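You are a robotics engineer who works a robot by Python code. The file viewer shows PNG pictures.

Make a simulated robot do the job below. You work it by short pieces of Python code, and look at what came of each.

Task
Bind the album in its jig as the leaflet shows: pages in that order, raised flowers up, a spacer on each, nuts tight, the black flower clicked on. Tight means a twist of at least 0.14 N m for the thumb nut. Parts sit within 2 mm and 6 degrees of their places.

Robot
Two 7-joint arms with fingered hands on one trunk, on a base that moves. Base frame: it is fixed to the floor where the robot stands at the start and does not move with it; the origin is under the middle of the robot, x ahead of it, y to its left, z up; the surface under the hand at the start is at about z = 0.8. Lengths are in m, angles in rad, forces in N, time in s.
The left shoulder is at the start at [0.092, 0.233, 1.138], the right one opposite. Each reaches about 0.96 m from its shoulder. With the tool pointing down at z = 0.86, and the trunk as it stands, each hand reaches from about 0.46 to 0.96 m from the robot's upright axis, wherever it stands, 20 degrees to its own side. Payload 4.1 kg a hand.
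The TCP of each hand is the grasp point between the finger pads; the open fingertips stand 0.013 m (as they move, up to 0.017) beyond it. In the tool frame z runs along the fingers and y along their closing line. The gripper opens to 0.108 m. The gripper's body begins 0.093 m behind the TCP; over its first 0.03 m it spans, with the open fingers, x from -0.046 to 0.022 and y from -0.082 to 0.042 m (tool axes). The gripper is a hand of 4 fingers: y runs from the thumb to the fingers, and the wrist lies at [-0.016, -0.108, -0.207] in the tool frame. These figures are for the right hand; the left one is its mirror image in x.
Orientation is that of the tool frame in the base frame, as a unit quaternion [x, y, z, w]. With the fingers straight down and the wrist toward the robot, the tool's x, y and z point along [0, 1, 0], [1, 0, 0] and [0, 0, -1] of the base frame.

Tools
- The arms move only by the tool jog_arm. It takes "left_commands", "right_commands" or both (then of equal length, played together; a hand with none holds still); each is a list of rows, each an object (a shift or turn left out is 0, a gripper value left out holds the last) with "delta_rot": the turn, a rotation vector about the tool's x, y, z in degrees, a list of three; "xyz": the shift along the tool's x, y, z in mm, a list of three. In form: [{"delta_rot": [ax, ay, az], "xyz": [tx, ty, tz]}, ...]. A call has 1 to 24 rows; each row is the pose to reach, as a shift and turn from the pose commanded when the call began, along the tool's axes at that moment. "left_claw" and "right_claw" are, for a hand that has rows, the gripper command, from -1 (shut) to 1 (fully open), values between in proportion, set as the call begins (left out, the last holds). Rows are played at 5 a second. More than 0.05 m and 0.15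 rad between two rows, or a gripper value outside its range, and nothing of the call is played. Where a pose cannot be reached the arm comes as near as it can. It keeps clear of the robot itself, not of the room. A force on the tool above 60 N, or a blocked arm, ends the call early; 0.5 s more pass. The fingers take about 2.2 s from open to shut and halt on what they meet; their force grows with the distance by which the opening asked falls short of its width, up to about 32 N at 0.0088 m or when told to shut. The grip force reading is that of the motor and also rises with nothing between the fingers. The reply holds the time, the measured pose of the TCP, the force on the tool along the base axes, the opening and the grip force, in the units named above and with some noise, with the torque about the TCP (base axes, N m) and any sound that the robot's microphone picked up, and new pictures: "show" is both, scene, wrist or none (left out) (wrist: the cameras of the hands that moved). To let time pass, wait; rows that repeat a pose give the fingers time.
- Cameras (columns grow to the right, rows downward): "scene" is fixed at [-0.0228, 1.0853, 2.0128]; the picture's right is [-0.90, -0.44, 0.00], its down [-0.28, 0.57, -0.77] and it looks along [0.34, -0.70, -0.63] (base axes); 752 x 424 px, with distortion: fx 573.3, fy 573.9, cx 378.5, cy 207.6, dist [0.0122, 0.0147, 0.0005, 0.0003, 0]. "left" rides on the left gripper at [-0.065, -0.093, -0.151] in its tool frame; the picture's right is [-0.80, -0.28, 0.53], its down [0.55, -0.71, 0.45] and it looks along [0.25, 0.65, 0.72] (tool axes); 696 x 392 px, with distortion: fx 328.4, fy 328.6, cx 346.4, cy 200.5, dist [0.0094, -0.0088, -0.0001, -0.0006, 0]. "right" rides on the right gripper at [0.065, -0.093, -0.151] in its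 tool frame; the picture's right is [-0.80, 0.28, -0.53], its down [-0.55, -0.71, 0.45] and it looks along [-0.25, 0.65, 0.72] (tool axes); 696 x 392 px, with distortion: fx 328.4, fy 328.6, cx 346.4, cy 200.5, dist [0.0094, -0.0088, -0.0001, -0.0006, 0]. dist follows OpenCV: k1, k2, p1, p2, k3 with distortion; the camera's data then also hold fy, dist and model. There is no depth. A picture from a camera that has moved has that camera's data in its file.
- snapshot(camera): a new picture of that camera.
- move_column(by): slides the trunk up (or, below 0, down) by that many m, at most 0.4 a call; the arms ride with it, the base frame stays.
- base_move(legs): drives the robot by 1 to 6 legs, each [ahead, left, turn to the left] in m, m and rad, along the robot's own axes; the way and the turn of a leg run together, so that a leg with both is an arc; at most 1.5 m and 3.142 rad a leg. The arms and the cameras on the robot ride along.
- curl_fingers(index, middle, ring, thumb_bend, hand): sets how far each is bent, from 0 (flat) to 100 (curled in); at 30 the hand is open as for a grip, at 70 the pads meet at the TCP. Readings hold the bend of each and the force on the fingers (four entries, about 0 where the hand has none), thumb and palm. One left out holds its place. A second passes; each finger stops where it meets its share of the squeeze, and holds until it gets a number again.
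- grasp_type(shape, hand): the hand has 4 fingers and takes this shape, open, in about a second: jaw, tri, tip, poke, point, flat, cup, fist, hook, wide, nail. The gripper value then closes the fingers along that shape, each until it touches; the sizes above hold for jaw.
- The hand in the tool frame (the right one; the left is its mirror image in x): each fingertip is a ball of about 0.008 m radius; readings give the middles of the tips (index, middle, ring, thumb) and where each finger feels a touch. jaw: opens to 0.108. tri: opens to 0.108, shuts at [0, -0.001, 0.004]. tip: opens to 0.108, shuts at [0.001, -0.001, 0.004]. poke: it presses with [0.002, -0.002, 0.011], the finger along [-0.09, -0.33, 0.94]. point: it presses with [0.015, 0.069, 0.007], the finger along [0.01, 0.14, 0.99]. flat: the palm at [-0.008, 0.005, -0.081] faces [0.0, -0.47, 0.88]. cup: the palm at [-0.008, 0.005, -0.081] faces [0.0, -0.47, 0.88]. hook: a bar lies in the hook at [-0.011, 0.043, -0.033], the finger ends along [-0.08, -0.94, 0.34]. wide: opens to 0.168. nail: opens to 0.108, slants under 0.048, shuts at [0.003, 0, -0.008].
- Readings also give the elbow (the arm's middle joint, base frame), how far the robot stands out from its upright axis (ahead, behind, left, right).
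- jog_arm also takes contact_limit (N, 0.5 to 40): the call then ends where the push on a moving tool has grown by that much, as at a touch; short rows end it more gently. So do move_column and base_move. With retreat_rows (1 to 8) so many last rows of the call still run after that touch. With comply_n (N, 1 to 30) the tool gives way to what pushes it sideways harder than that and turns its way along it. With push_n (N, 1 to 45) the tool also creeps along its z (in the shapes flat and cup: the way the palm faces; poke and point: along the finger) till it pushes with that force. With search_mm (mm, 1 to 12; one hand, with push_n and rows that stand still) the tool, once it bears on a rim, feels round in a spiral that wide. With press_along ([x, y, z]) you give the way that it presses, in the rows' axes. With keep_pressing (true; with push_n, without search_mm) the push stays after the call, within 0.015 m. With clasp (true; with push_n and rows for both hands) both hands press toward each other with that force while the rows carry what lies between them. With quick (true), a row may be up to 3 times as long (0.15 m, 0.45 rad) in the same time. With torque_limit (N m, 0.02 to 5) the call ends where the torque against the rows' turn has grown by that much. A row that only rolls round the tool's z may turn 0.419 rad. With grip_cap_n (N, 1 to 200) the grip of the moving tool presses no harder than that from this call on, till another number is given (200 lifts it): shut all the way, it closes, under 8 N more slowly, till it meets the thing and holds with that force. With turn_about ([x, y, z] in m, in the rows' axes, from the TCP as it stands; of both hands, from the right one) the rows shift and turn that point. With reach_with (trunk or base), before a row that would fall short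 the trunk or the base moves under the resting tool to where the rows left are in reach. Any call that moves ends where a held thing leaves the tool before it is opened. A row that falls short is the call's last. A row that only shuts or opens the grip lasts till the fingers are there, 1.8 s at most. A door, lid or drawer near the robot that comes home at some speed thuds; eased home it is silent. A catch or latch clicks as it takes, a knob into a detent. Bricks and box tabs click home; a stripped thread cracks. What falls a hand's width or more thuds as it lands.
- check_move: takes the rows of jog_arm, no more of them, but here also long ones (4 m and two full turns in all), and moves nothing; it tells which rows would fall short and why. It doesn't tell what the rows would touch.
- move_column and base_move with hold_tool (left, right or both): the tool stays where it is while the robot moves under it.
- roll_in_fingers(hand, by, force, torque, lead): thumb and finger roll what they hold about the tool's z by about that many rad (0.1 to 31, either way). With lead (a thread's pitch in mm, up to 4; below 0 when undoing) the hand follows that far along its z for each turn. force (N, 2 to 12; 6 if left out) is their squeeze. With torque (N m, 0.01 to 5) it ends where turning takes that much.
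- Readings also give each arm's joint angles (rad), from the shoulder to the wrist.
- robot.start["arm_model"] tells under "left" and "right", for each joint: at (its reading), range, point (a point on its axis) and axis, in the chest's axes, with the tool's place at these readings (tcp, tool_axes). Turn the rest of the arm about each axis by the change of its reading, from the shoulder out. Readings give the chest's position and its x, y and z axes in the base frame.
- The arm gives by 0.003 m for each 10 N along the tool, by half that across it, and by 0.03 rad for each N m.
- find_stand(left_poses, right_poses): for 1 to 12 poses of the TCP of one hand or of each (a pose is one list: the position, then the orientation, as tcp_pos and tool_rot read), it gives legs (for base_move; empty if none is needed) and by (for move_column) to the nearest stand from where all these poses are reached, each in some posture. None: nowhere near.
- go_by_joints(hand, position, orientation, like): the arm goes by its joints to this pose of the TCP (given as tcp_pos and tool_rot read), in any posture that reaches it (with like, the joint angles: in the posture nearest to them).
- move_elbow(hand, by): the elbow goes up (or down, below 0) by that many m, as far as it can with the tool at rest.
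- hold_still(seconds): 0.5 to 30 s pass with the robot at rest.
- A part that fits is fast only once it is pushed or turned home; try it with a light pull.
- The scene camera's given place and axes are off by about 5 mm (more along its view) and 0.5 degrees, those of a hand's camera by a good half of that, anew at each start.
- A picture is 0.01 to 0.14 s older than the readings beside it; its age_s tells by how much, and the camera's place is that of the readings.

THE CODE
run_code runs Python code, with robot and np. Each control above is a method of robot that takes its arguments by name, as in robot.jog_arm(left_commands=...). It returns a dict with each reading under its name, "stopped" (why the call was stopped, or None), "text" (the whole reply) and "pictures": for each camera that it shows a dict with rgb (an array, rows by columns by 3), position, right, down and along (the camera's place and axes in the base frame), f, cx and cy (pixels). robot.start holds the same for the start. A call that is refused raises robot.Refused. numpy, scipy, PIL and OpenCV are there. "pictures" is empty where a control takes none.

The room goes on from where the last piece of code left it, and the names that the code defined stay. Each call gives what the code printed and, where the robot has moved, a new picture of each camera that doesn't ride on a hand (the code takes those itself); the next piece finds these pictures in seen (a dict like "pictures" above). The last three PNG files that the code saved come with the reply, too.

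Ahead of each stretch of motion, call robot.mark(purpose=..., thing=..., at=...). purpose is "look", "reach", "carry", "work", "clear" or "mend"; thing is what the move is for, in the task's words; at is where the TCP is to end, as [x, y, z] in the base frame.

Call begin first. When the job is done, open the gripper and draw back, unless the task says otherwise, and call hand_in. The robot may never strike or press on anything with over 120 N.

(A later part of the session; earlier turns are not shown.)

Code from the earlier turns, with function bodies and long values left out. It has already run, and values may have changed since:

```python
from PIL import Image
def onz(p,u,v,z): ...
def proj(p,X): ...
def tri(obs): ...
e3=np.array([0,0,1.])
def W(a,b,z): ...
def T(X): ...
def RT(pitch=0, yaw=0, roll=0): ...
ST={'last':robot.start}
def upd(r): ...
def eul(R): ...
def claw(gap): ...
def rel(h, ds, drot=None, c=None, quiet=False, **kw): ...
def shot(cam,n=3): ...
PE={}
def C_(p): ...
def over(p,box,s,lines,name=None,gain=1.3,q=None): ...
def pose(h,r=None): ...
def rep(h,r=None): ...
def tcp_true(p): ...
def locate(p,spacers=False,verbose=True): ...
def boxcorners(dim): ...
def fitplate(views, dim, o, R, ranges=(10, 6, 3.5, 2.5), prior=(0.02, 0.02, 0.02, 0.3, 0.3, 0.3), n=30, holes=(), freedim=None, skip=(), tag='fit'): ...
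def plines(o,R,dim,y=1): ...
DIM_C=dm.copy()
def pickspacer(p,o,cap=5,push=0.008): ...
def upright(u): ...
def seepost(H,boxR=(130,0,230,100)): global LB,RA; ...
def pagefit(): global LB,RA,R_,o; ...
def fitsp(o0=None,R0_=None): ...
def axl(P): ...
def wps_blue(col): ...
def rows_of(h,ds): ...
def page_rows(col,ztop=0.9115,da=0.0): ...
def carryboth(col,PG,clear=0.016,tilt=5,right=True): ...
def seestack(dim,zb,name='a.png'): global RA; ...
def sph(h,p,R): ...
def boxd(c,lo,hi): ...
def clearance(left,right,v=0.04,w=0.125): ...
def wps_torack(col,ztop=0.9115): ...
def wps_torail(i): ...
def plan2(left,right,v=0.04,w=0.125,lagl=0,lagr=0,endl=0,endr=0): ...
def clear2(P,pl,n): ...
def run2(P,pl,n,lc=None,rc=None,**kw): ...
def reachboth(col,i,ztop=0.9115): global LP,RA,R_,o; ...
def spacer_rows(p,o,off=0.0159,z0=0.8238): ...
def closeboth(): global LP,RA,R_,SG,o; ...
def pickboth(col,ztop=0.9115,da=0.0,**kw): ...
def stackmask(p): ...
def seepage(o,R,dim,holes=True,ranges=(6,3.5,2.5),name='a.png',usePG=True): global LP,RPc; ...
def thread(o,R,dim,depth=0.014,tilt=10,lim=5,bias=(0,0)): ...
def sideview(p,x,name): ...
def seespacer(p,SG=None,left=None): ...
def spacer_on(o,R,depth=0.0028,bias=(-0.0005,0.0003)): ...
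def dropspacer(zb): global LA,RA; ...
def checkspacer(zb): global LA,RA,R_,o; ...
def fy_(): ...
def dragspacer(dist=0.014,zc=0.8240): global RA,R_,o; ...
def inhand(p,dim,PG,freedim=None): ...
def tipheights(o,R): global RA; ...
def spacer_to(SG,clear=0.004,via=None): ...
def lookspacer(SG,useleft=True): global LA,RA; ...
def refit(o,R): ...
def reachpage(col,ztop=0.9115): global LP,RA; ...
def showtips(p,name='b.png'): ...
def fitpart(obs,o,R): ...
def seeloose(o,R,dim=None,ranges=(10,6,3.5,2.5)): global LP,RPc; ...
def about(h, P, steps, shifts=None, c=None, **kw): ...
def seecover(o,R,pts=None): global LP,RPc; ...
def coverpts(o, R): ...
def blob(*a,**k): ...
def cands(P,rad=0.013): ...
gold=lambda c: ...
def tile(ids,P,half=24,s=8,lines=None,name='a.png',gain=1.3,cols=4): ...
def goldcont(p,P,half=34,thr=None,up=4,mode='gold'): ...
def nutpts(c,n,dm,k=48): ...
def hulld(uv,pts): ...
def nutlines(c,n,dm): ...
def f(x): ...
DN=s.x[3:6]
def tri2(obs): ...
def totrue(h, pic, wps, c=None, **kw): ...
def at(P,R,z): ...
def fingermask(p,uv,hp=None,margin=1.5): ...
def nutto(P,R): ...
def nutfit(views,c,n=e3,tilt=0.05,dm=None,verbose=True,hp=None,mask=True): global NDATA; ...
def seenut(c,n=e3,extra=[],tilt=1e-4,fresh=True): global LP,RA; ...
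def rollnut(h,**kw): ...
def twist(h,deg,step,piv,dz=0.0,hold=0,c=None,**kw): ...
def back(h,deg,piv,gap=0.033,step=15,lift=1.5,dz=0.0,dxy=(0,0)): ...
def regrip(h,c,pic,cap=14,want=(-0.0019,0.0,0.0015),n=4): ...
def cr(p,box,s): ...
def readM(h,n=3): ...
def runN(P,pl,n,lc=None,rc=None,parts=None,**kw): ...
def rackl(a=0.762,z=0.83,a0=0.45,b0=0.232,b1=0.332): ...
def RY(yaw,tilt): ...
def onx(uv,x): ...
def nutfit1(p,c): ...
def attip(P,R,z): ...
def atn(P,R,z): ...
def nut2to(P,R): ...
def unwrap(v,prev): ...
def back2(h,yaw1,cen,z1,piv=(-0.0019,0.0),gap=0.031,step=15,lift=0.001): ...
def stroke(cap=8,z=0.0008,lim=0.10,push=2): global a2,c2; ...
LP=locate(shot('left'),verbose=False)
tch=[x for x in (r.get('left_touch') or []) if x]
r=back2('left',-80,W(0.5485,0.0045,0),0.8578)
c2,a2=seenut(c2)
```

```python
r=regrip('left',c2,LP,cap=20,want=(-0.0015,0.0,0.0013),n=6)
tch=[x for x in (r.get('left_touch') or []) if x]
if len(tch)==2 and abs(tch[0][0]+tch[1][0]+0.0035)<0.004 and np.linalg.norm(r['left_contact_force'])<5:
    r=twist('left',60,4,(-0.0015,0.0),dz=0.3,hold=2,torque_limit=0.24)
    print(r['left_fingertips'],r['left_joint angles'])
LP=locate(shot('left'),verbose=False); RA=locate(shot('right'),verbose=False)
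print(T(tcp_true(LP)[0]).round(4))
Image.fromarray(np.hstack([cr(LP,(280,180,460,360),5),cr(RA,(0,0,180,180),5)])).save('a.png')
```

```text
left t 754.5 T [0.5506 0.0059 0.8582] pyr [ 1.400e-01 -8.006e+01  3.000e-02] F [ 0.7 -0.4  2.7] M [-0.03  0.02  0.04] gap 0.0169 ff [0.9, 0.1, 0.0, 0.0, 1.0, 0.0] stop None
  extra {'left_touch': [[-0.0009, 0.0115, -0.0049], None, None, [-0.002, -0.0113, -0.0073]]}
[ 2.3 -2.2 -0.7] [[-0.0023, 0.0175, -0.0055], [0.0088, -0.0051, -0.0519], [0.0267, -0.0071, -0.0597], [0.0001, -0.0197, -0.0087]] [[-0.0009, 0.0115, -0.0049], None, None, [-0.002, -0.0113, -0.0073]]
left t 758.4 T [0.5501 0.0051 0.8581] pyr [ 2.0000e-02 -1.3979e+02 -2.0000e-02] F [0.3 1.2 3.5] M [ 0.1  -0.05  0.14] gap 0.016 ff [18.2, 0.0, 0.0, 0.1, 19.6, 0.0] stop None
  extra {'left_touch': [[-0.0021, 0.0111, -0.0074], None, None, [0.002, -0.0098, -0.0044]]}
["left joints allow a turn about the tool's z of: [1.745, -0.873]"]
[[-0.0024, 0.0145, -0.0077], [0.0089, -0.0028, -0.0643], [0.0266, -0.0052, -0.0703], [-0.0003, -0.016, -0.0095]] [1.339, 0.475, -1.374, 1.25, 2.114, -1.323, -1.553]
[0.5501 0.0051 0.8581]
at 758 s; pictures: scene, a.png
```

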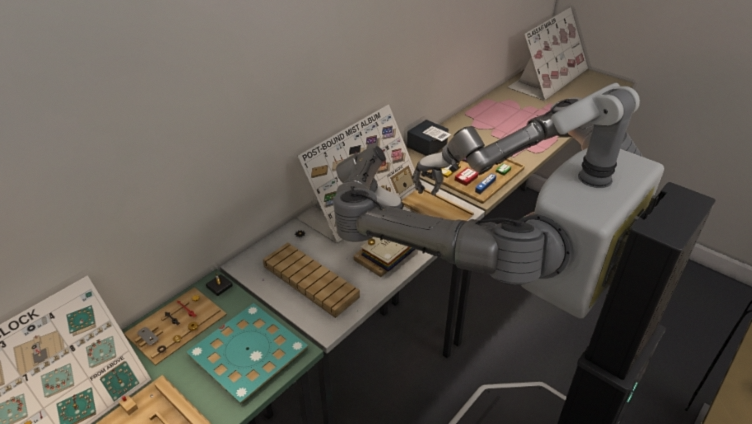

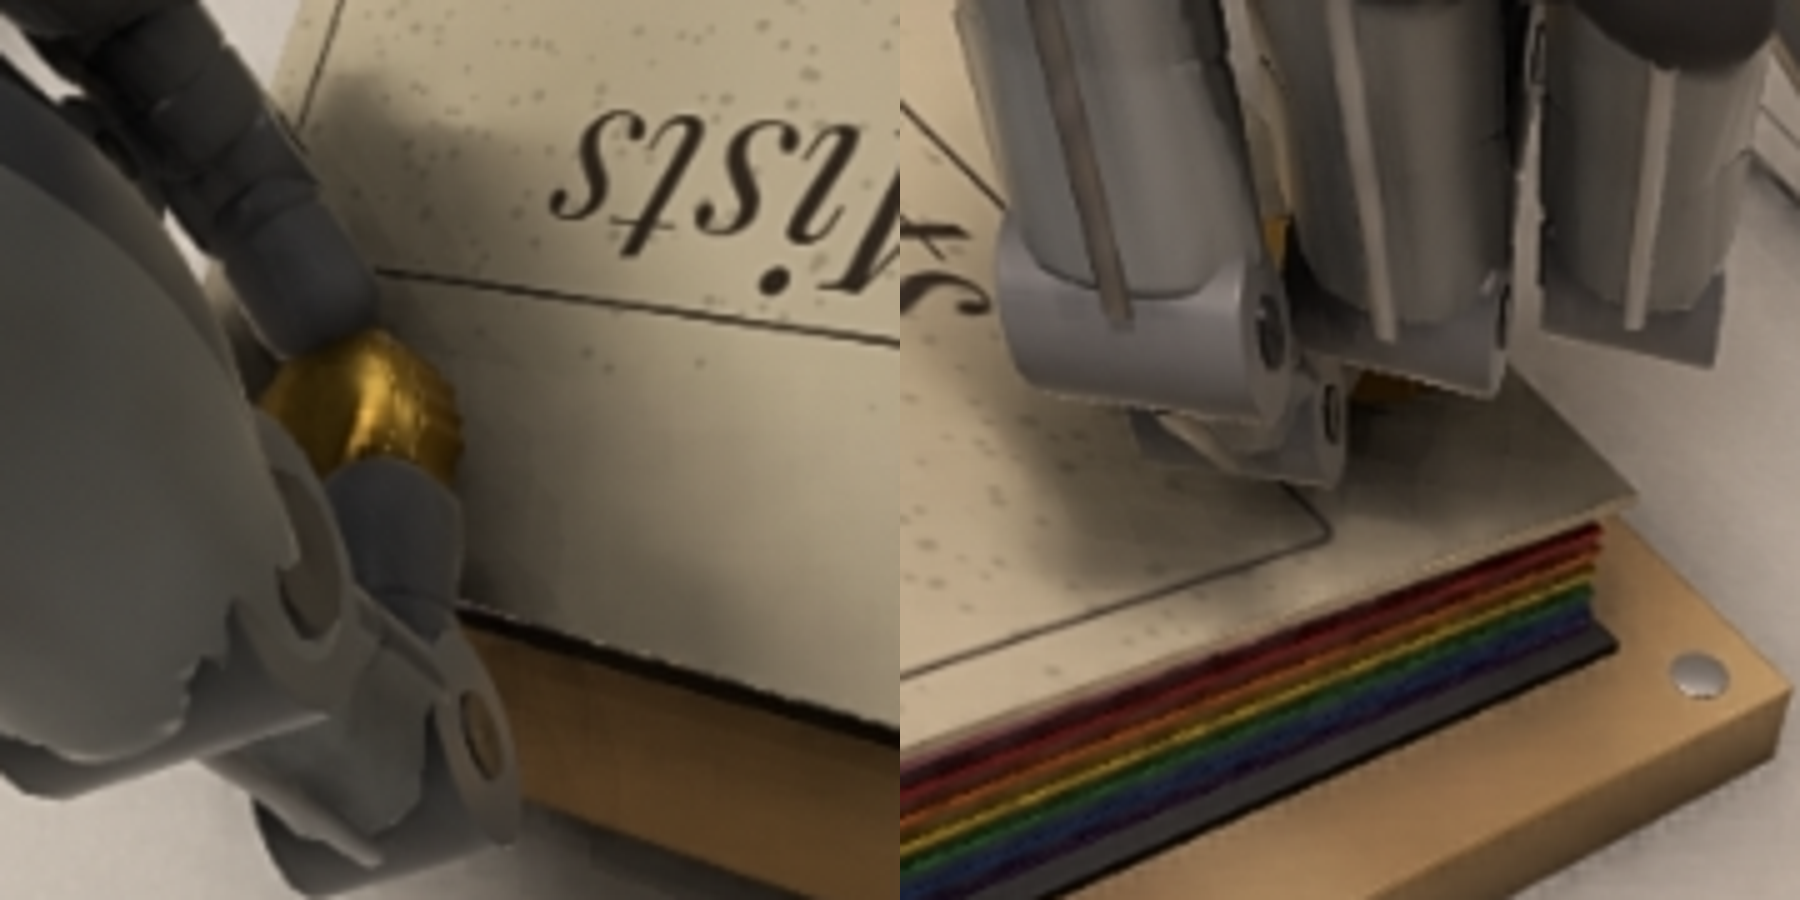

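```python
r=twist('left',45,3,(-0.0008,0.0),dz=0.0,hold=2,torque_limit=0.11)
M,F=readM('left',2); print(ST['last']['left_fingertips'])
LP0=LP; LP=locate(shot('left'),verbose=False); RA=locate(shot('right'),verbose=False)
print(T(tcp_true(LP)[0]).round(4))
Image.fromarray(np.hstack([cr(LP0,(300,200,420,320),7),cr(LP,(300,200,420,320),7)])).save('a.png')
```

```text
left t 764.3 T [0.5508 0.0083 0.8572] pyr [ 1.3000e-01  1.7549e+02 -1.5000e-01] F [0.7 7.4 6.2] M [-0.03 -0.02  0.21] gap 0.0158 ff [18.6, 0.0, 0.0, 0.1, 20.6, 0.1] stop None
  extra {'left_touch': [[0.0008, 0.011, -0.0038], None, None, [0.0035, -0.0103, -0.0021]]}
["left joints allow a turn about the tool's z of: [1.047, -1.745]"]
Mz [0.2, 0.21] M [-0.027  0.003  0.205] F [0.8 7.4 5.5] ff [18.7, 0.0, 0.1, 0.0, 20.8, 0.0] [[0.0011, 0.0111, -0.0033], None, None, [0.003, -0.0104, -0.0027]]
[[-0.0017, 0.0154, -0.007], [0.0089, -0.0028, -0.0643], [0.0266, -0.0052, -0.0703], [-0.0003, -0.016, -0.0095]]
[0.549  0.0078 0.8587]
at 765 s; pictures: scene, a.png
```

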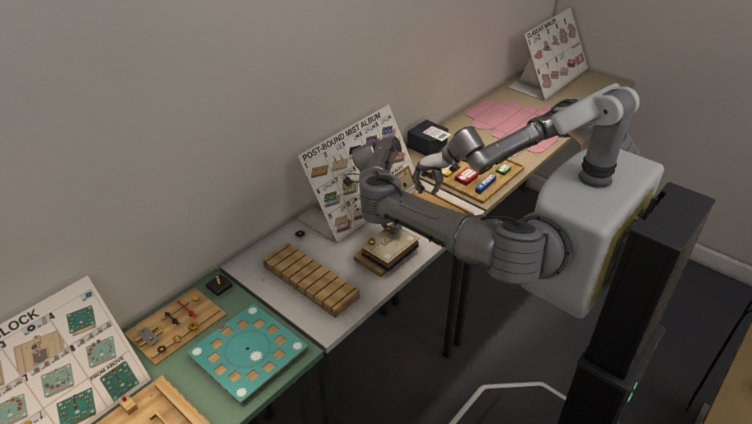

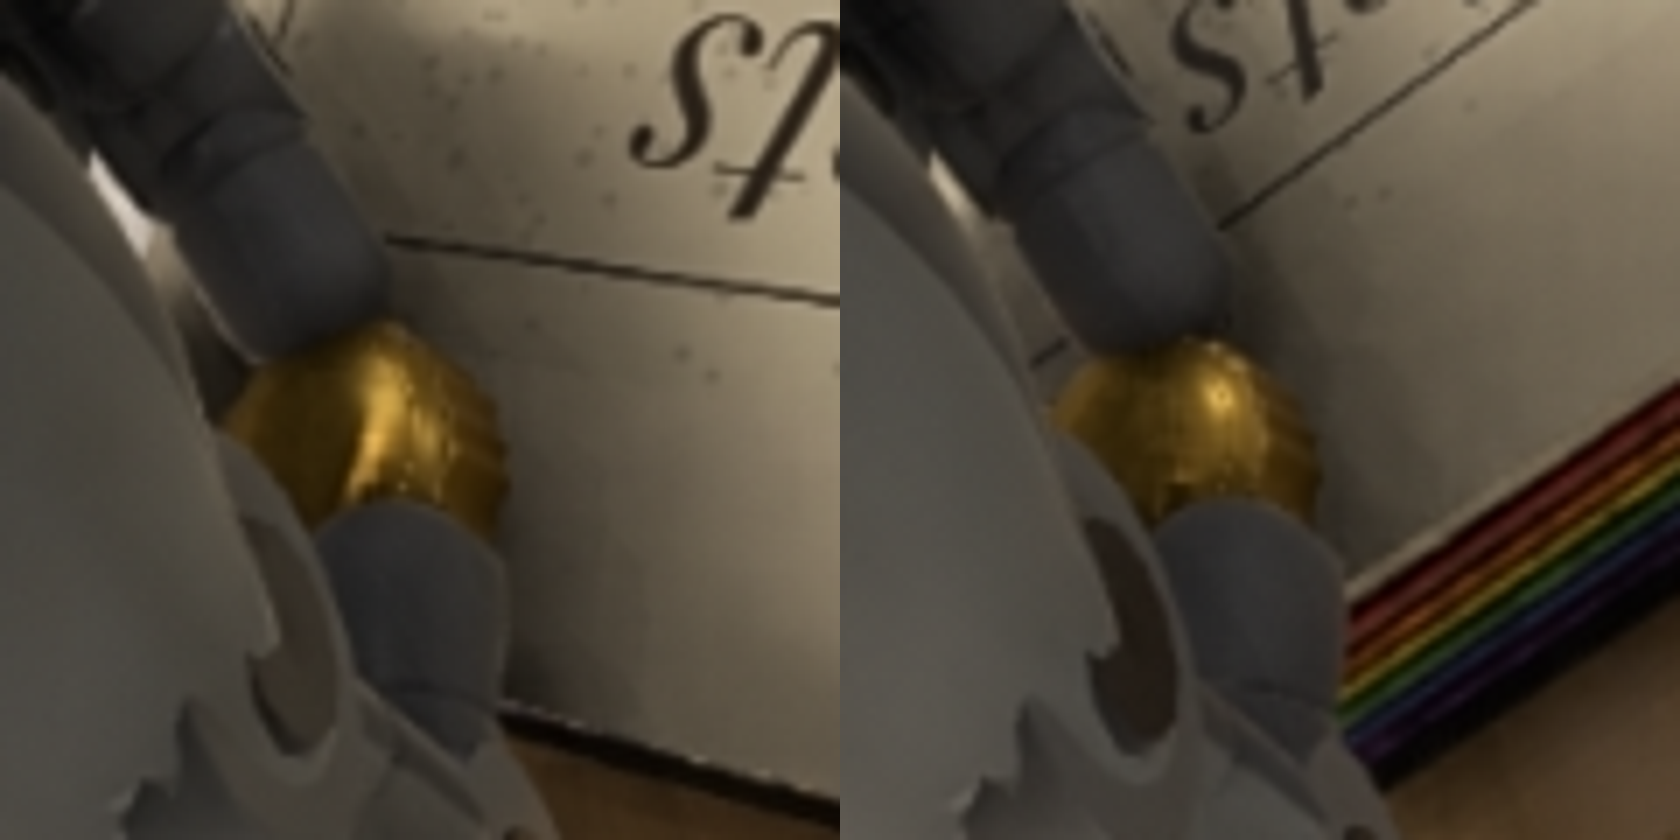

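```python
p,R=pose('left'); t0=T(p)
robot.mark(purpose='clear',thing='thumb nut on the right post',at=[float(v) for v in W(t0[0],t0[1],t0[2]+0.014)])
r=rel('left',[(0,0,0),(0,-0.001,0.001),(0,-0.001,0.007),(0,0,0.015)],c=claw(0.033))
WATCH3=(W(0.488,-0.150,0.897),RT(0,15))
R1=RT(0,-115,0); cL=W(0.5485,0.0853,0.8551)
goal=at(cL,R1,0.866)
robot.mark(purpose='reach',thing='thumb nut on the left post',at=[float(v) for v in at(cL,R1,0.857)[0]])
P,pl,n=plan2([(W(0.549,0.03,0.879),RT(0,-165,0)),(W(0.549,0.07,0.878),RT(0,-130,0)),goal],[WATCH3],v=0.03,w=0.13,lagr=1); print(n); cl=clear2(P,pl,n)
if not r['stopped'] and cl[:,0].min()>0.03:
    r=runN(P,pl,n); print(r['left_joint angles'])
    LP=locate(shot('left'),verbose=False); RA=locate(shot('right'),verbose=False)
    Image.fromarray(np.vstack([LP['rgb'],RA['rgb']]).astype(np.uint8)).resize((1392,1568),Image.BICUBIC).save('b.png')
    print(PE.get(LP['id']))
```

```text
left t 768.3 T [0.5505 0.005  0.8714] pyr [-1.8000e-01  1.7497e+02  1.7000e-01] F [ 0.4  0.  -0.3] M [-0.01  0.03 -0.02] gap 0.033 ff [0.0, 0.0, 0.1, 0.0, 0.0, 0.0] stop None
11
[[ 97 106 115 123 127 128 129 130 132 135 137]
 [137 125 114 103  95  88  84  80  77  69  66]
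 [ -2   2   4   4   3   3   3   2   0  -7 -10]]
left t 771.5 T [0.5481 0.086  0.8669] pyr [ 2.0000e-02 -1.1527e+02 -3.1000e-01] F [ 0.2 -0.8  0.5] M [-0.01 -0.01 -0.01] gap 0.033 ff [0.0, 0.0, 0.1, 0.0, 0.0, 0.0] stop None
right t 771.5 T [ 0.4871 -0.1487  0.8972] pyr [-0.08 14.77  0.14] F [-0.  -0.3  0.1] M [-0.    0.01 -0.03] gap 0.0227 ff [0.1, 0.0, 0.1, 0.0, 0.0, 0.0] stop None
[1.276, 0.773, -1.379, 1.555, 2.068, -1.051, -1.199]
[ 3.39843614e-06 -1.43419945e-03  8.33482716e-04 -6.36246837e-05
  1.67240221e-04  5.34193308e-04]
at 772 s; pictures: scene, b.png
```

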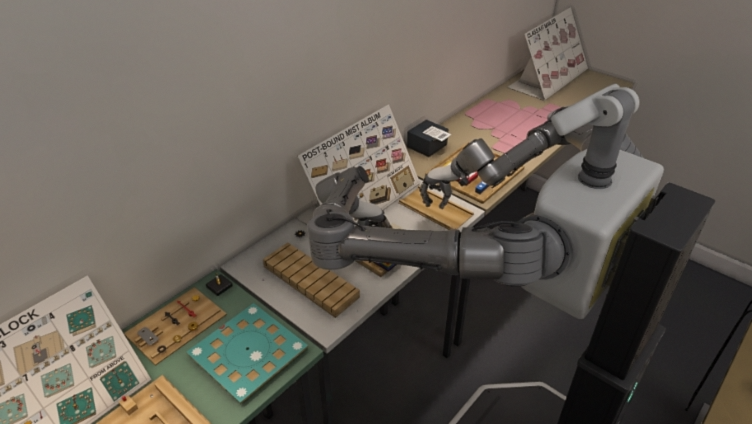

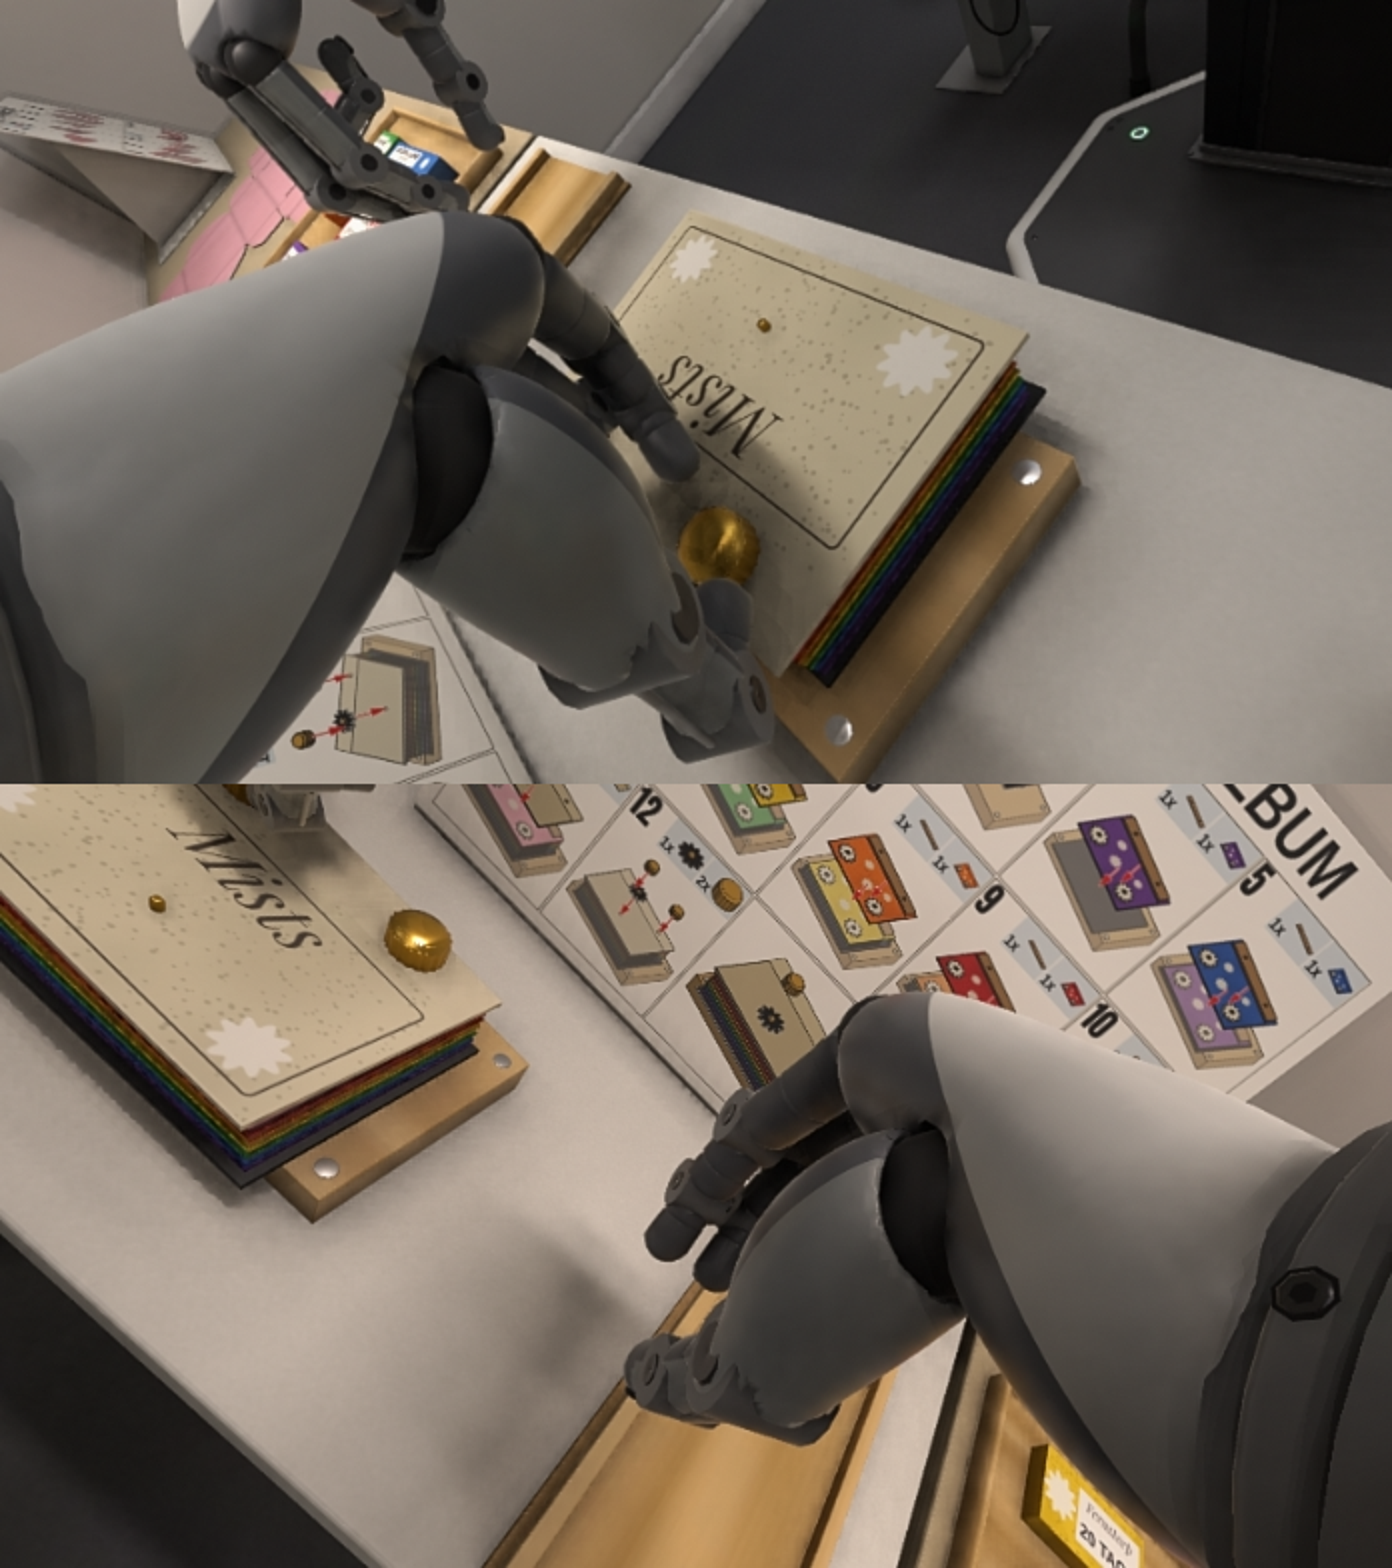

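```python
c1=nutfit1(LP,cL); tp,tR=tcp_true(LP); print('tcp',T(tp).round(4),(tR.T@(c1-tp)*1000).round(1))
o,R_,dm,st=fitplate([(RA,C_(RA),None),(LP,C_(LP),None)],DIM_C,W(0.5475,0.0465,0.8533),RT(90,-1.2,0),ranges=(2.5,1.5),prior=(.002,.001,.002,.02,.02,.02))
print('cover',T(o).round(4),eul(R_),st)
S=W(0.488,0.046,0.858); ims=[]
for p in (LP,RA):
    u,v=np.round(proj(C_(p),S)[0]).astype(int); ims.append(over(p,(u-12,v-12,u+12,v+12),30,[]))
Image.fromarray(np.hstack(ims)).save('a.png')
over(RA,(0,0,300,230),5,plines(o,R_,DIM_C),'c.png');
```

```text
nut [0.5484 0.0851 0.8551] 76 157 0.06
tcp [0.5469 0.0848 0.8669] [ 1.3 -0.9 11.8]
cover [0.5475 0.0466 0.8529] [89.17 -1.22  1.15] [(38, 33, 0.25), (41, 37, 0.2)]
at 772 s; pictures: a.png, c.png
```

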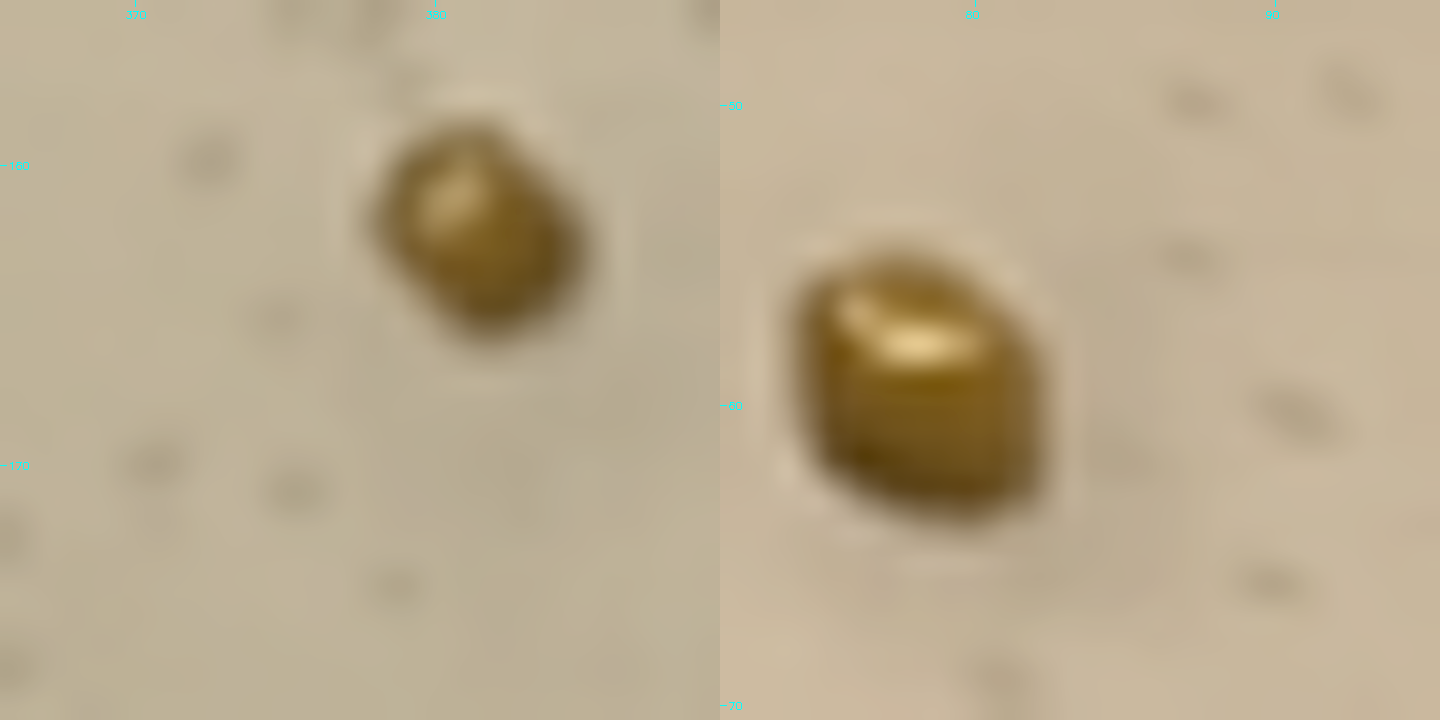

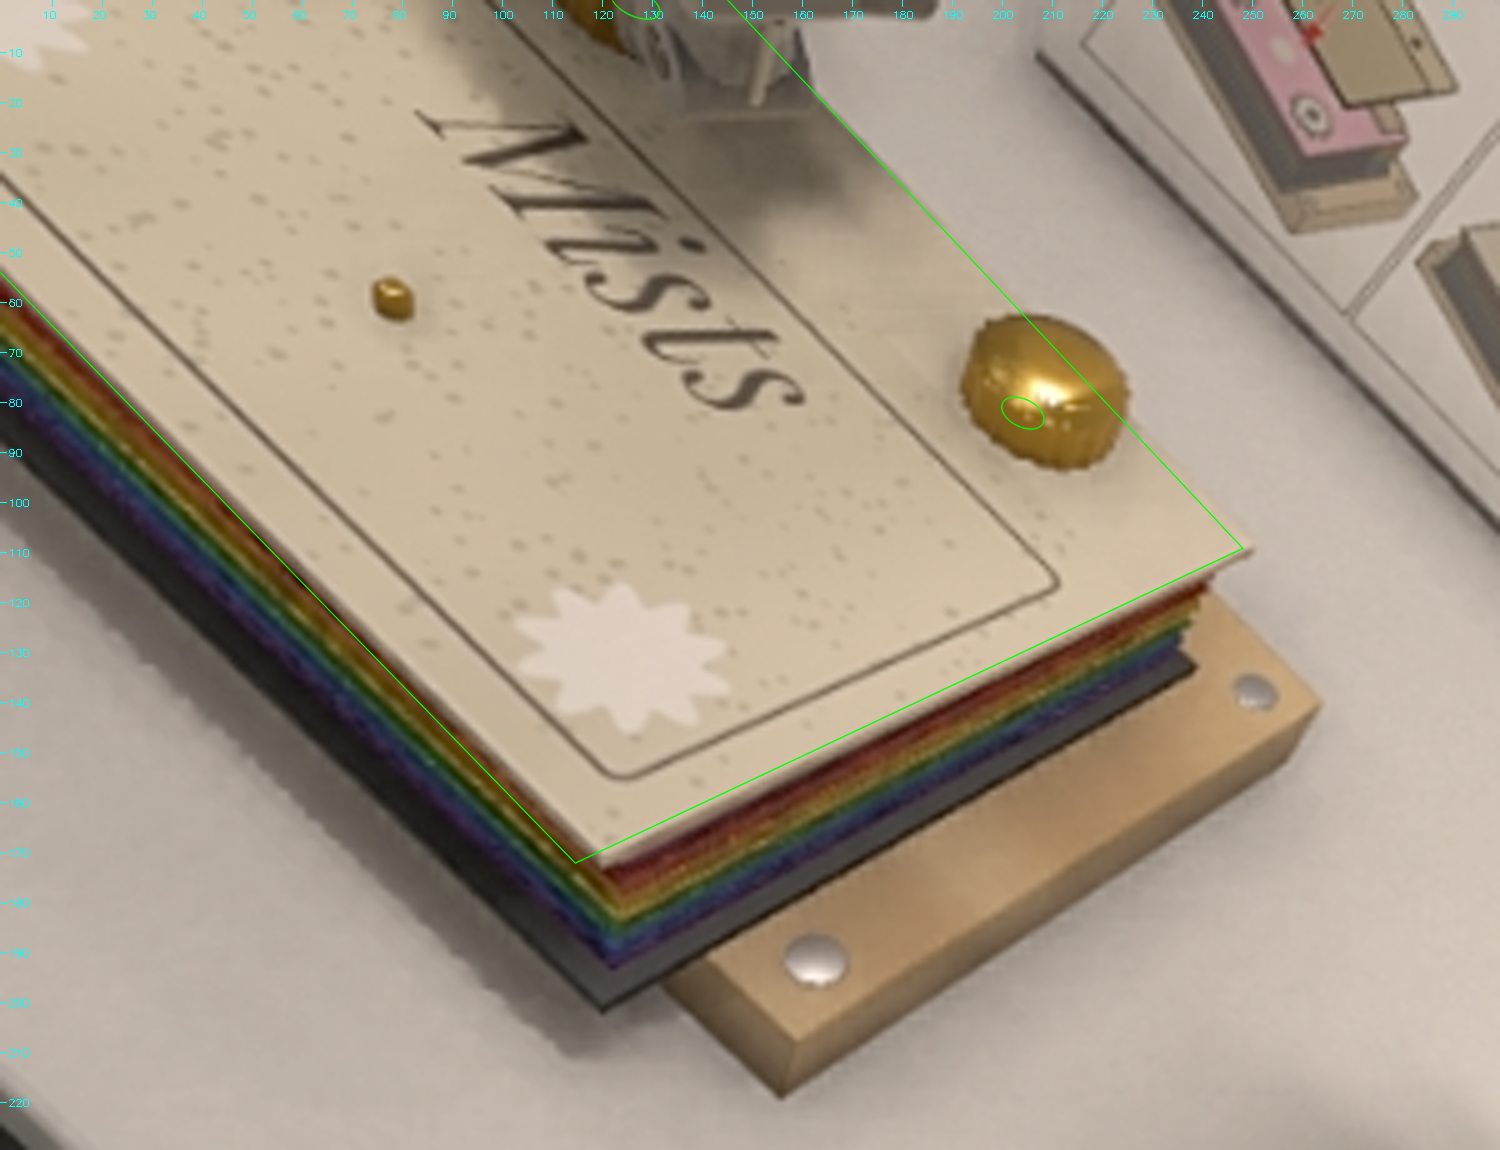

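```python
ims=[]
for p,(u,v) in [(LP,(346,106)),(LP,(514,167)),(LP,(391,338)),(RA,(120,171)),(RA,(250,109)),(RA,(120,200))]:
    ims.append(over(p,(u-12,v-12,u+12,v+12),24,[]))
Image.fromarray(np.vstack([np.hstack(ims[:3]),np.hstack(ims[3:])])).save('a.png')
print(PE[RA['id']])
```

```text
[ 1.12049018e-03 -2.29952535e-04  1.61328524e-03 -3.77686382e-04
 -4.39507546e-05 -4.74551070e-04]
at 772 s; pictures: a.png
```

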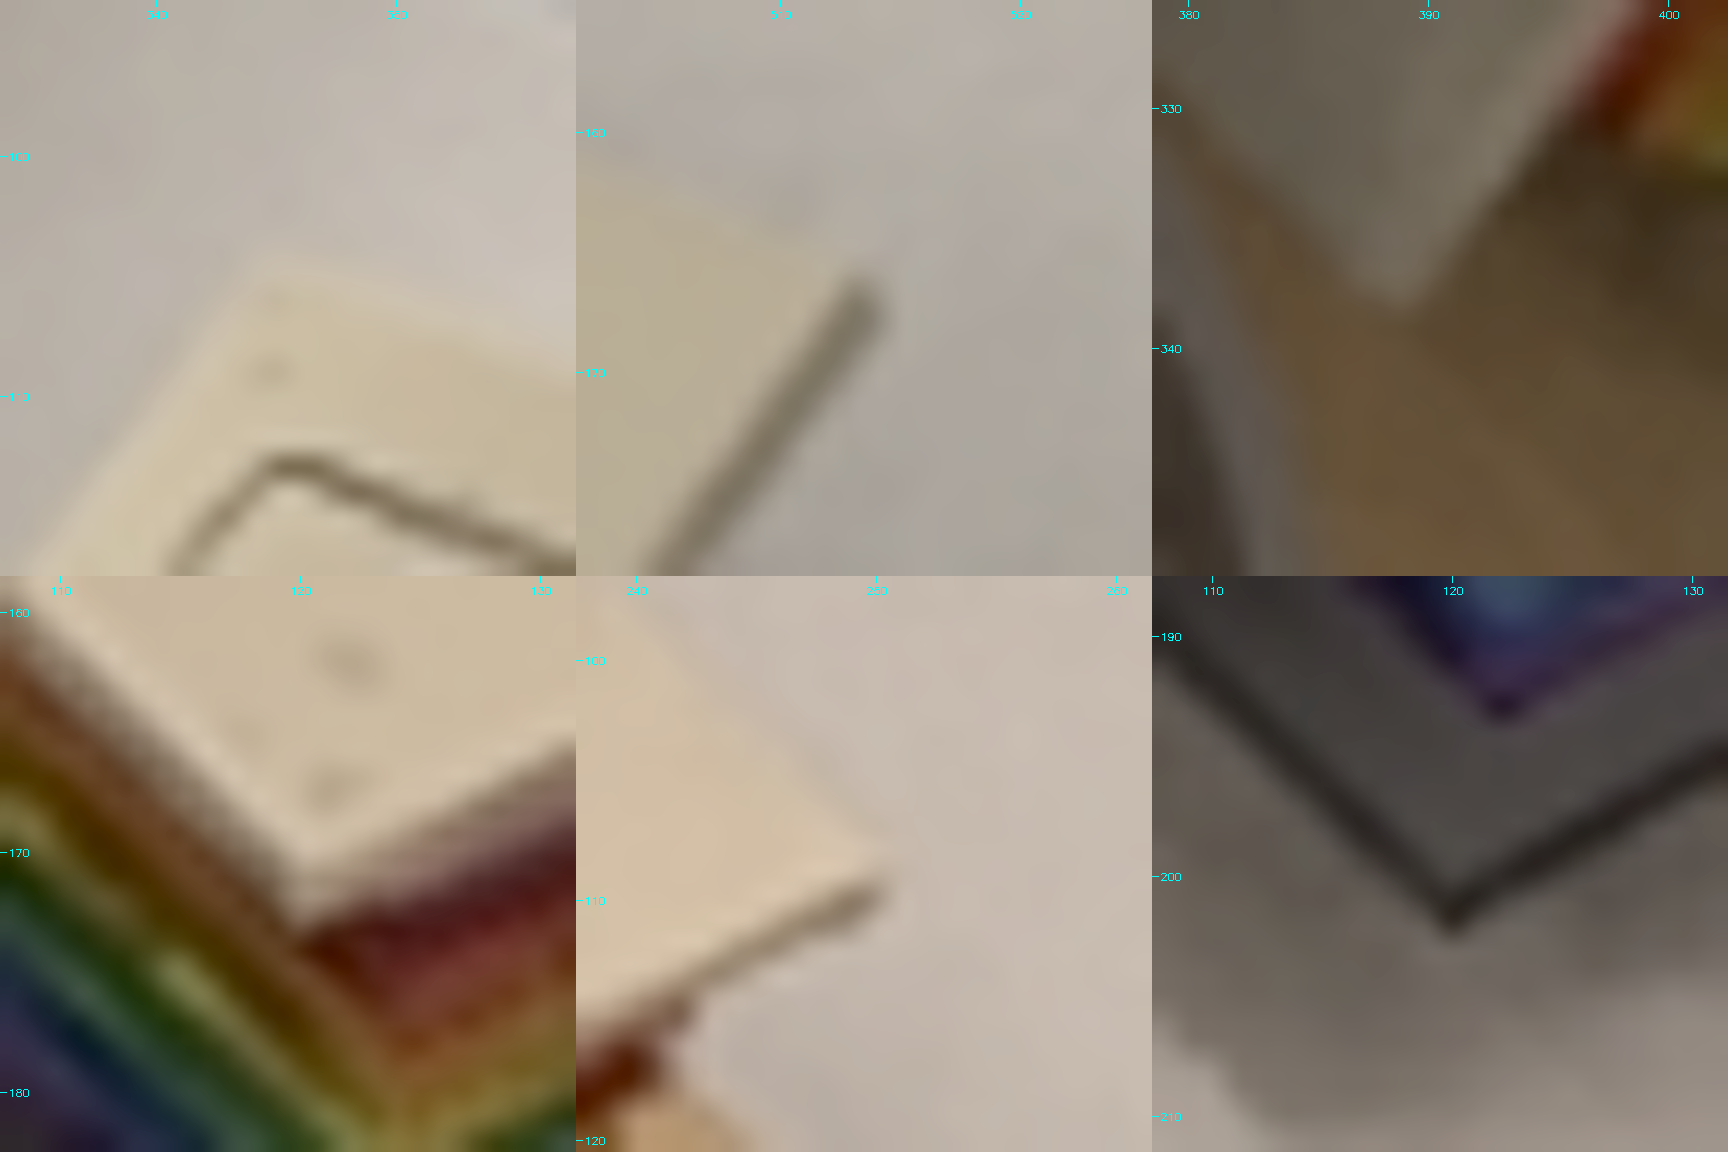

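```python
lo_,hi=boxcorners(DIM_C); R0c=RT(90,-1.2,0); o0=W(0.5475,0.0465,0.8533)
print([T(R0c@c+o0).round(3).tolist() for c in hi])
cs=[T(R0c@c+o0) for c in hi]
def pick(a,b): return hi[int(np.argmin([abs(c[0]-a)+abs(c[1]-b) for c in cs]))]
qL,qR=C_(LP),C_(RA)
obs=[(qL,pick(.45,-.03),(344.7,104.6)),(qL,pick(.45,.12),(513.2,165.8)),(qL,pick(.56,.12),(387.3,337.2)),(qR,pick(.45,-.03),(120.3,170.3)),(qR,pick(.56,-.03),(250.6,108.6))]
oc,Rcv=fitpart(obs,o0,R0c); print('cover',T(oc).round(4),eul(Rcv),[T(Rcv@c+oc).round(4).tolist() for c in hi])
X,res=tri([(qL,381.4,162.2),(qR,78.2,59.5)]); print('stud middle',T(X).round(4),res)
print('front right corner',T(tri([(qL,344.7,104.6),(qR,120.3,170.3)])[0]).round(4))
print('black cover corner',T(onz(qR,120,200.6,0.8224)).round(4),'purple',T(onz(qR,122.2,192.6,0.824)).round(4))
```

```text
[[0.452, -0.025, 0.855], [0.56, -0.027, 0.855], [0.563, 0.12, 0.855], [0.455, 0.122, 0.855]]
res [ 0.2 -0.1 -0.4 -0.1  0.2  0.2 -0.2  0.1  0.1 -0.2]
cover [0.5484 0.0455 0.8526] [88.2  -0.67 -0.13] [[0.4536, -0.0267, 0.8577], [0.5616, -0.0279, 0.8543], [0.5633, 0.1187, 0.854], [0.4554, 0.12, 0.8574]]
stud middle [0.4843 0.0461 0.8585] [array([-0.1,  0.1]), array([-0.2,  0. ])]
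front right corner [ 0.4538 -0.0267  0.8578]
black cover corner [ 0.4537 -0.0281  0.8224] purple [ 0.4576 -0.0249  0.824 ]
at 772 s; pictures: none, as the robot has not moved
```

```python
R1=RT(1.0,-115,0); q_,_=at(c1,R1,0.8563)
robot.mark(purpose='work',thing='thumb nut on the left post',at=[float(v) for v in q_])
mid=q_.copy(); mid[2]=0.8615
r=totrue('left',LP,[(mid,R1),(q_+e3*0.0015,R1),(q_,R1)],contact_limit=2.0)
LP=locate(shot('left'),verbose=False); c1=nutfit1(LP,c1); tp,tR=tcp_true(LP); print('tcp',T(tp).round(4),(tR.T@(c1-tp)*1000).round(1))
over(LP,(300,210,430,340),8,nutlines(c1,e3,DN),'a.png');
```

```text
left t 772.8 T [0.5516 0.0848 0.8558] pyr [   0.86 -114.76    0.37] F [ 1.  -0.9  1.6] M [ 0.01  0.01 -0.02] gap 0.0336 ff [0.0, 0.1, 0.0, 0.0, 0.1, 0.1] stop None
nut [0.5483 0.0852 0.8551] 100 195 0.54
tcp [0.5502 0.0833 0.8571] [-2.5 -1.   1.9]
at 774 s; pictures: scene, a.png
```

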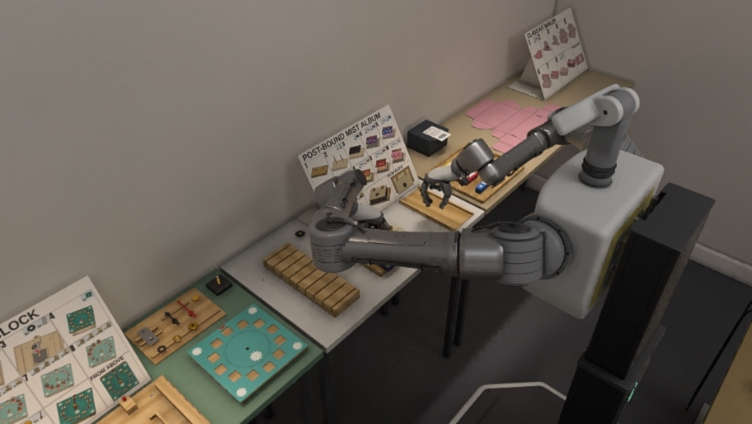

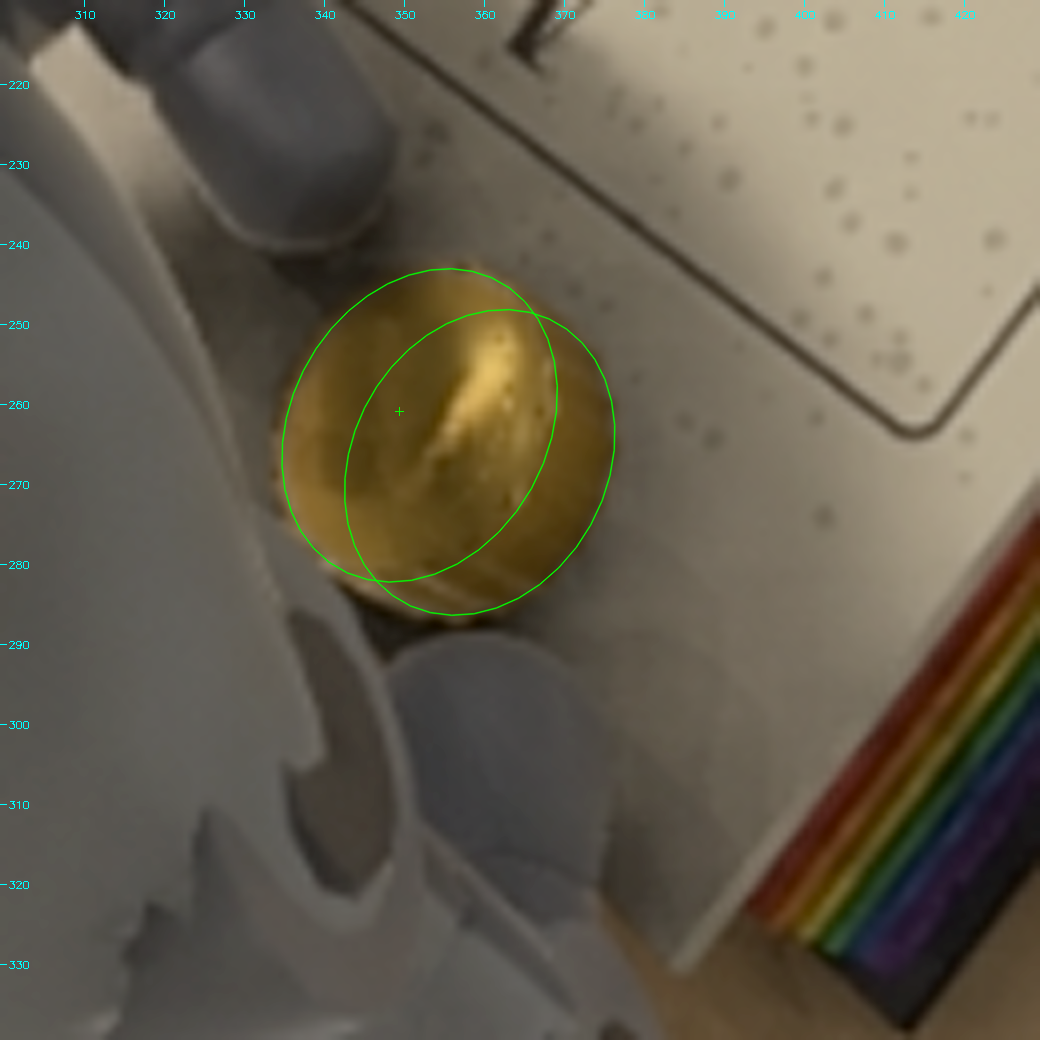

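```python
r=regrip('left',c1,LP,cap=21,want=(-0.0014,-0.0003,0.0014),n=8)
LP0=locate(shot('left'),verbose=False)
tch=[x for x in (r.get('left_touch') or []) if x]
if len(tch)==2 and abs(tch[0][0]+tch[1][0]+0.0035)<0.005 and np.linalg.norm(r['left_contact_force'])<6:
    r=twist('left',24,2,(-0.0012,-0.0003),dz=0.2,hold=2,torque_limit=0.25)
    M,F=readM('left',1); print(ST['last']['left_fingertips'])
LP=locate(shot('left'),verbose=False)
print(T(tcp_true(LP)[0]).round(4))
Image.fromarray(np.hstack([cr(LP0,(300,200,420,320),7),cr(LP,(300,200,420,320),7)])).save('a.png')
```

```text
left t 779.8 T [0.5518 0.0838 0.8569] pyr [   0.98 -114.49    0.4 ] F [ 0.4 -2.   6.2] M [-0.09  0.08  0.04] gap 0.019 ff [0.3, 0.1, 0.0, 0.1, 0.3, 0.1] stop None
  extra {'left_touch': [None, None, None, [-0.0002, -0.0116, -0.0078]]}
[-1.1 -0.7  0.5] [[-0.0033, 0.0165, -0.007], [0.0094, -0.0049, -0.0517], [0.0276, -0.0082, -0.0598], [-0.0002, -0.0203, -0.0087]] [None, None, None, [-0.0002, -0.0116, -0.0078]]
[0.549  0.0826 0.8574]
at 780 s; pictures: scene, a.png
```

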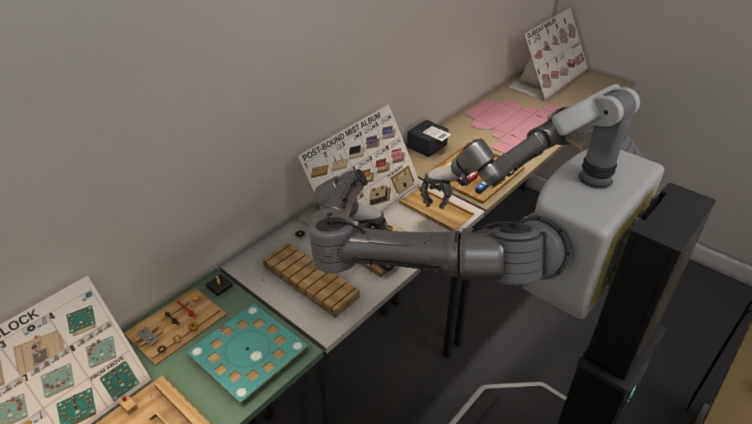

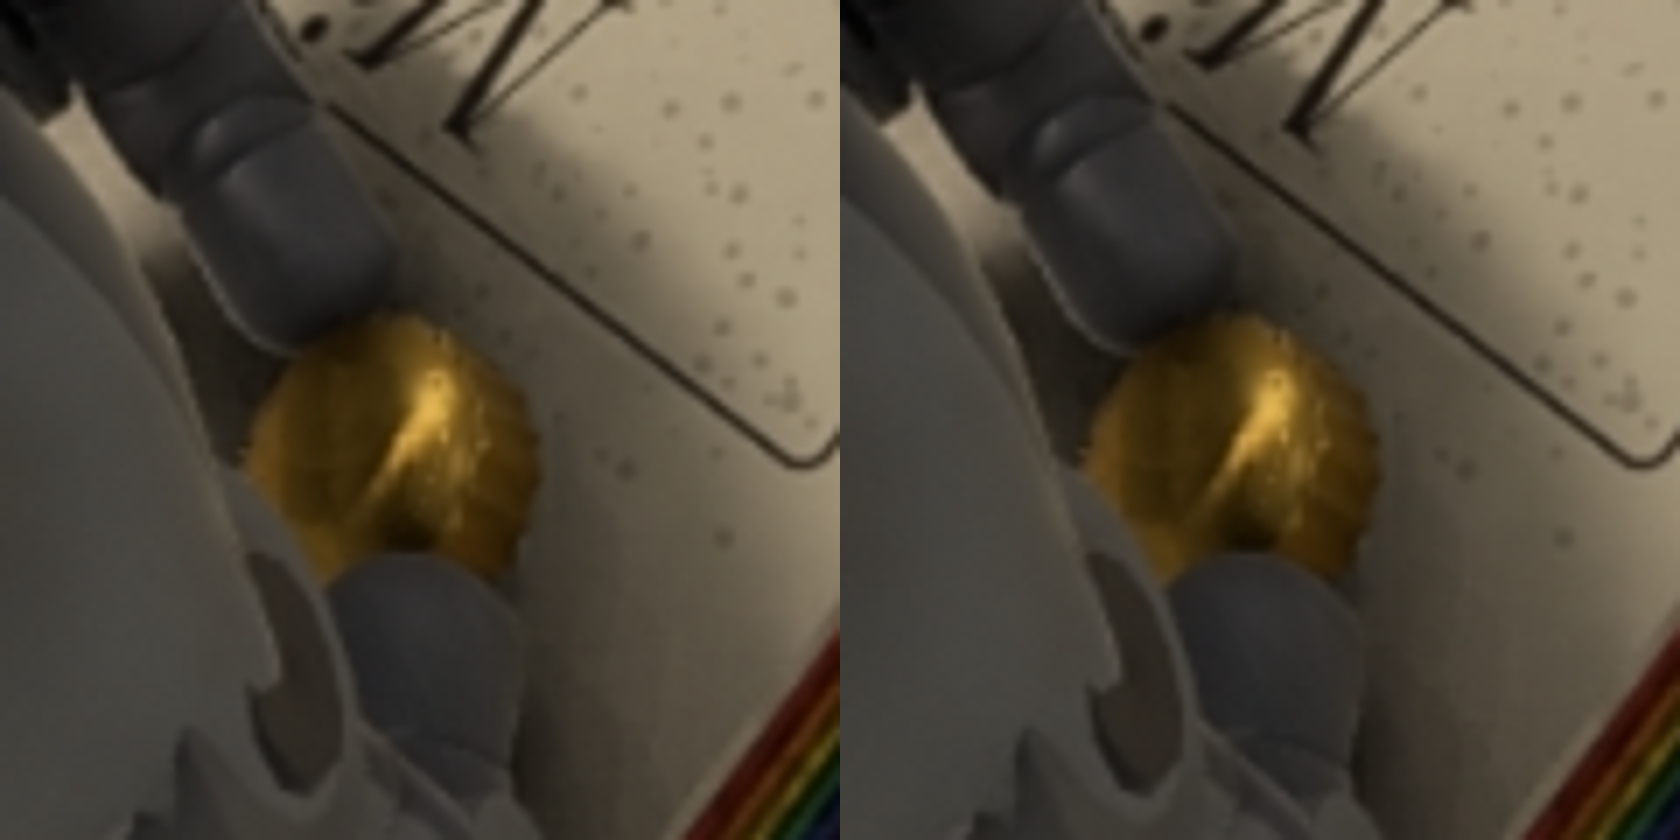

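```python
r=rel('left',[(0,0,0.0013)]*5,c=-1,grip_cap_n=21); print(r['left_fingertips'])
LP0=shot('left')
tch=[x for x in (r.get('left_touch') or []) if x]
if len(tch)==2 and min(r['left_finger forces'][0],r['left_finger forces'][4])>8 and np.linalg.norm(r['left_contact_force'])<6:
    r=twist('left',24,2,(-0.0012,-0.0003),dz=0.2,hold=2,torque_limit=0.25)
    M,F=readM('left',1); print(ST['last']['left_fingertips'])
LP=locate(shot('left'),verbose=False)
print(T(tcp_true(LP)[0]).round(4))
Image.fromarray(np.hstack([cr(LP0,(300,200,420,320),7),cr(LP,(300,200,420,320),7)])).save('a.png')
```

```text
left t 781.3 T [0.5495 0.0834 0.8565] pyr [   0.79 -114.72    0.37] F [ 1.4 -2.2  2.8] M [0.03 0.01 0.  ] gap 0.0168 ff [19.7, 0.0, 0.0, 0.0, 18.0, 0.1] stop None
  extra {'left_touch': [[-0.0027, 0.0106, -0.0085], None, None, [-0.0002, -0.0106, -0.0081]]}
[[-0.0028, 0.0143, -0.0075], [0.0096, -0.0033, -0.0629], [0.0275, -0.0053, -0.0711], [-0.0015, -0.0172, -0.0094]]
left t 785.8 T [0.5513 0.0848 0.8575] pyr [   0.74 -138.9     0.61] F [-1.4 -0.5  1.5] M [ 0.05 -0.03 -0.13] gap 0.0152 ff [15.3, 0.1, 0.0, 0.1, 14.5, 0.0] stop None
  extra {'left_touch': [[0.0013, 0.0115, -0.0011], None, None, [-0.0006, -0.0112, -0.0019]]}
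["left joints allow a turn about the tool's z of: [1.92, -1.047]"]
Mz [-0.15] M [ 0.036 -0.094 -0.15 ] F [-1.3 -1.   1.3] ff [18.8, 0.0, 0.0, 0.1, 17.9, 0.0] [[0.0016, 0.01, -0.0022], None, None, [0.0029, -0.0106, -0.0012]]
[[-0.0033, 0.0144, -0.0074], [0.0087, -0.0031, -0.064], [0.028, -0.0035, -0.0713], [-0.0016, -0.0166, -0.009]]
[0.5488 0.0846 0.8594]
at 786 s; pictures: scene, a.png
```

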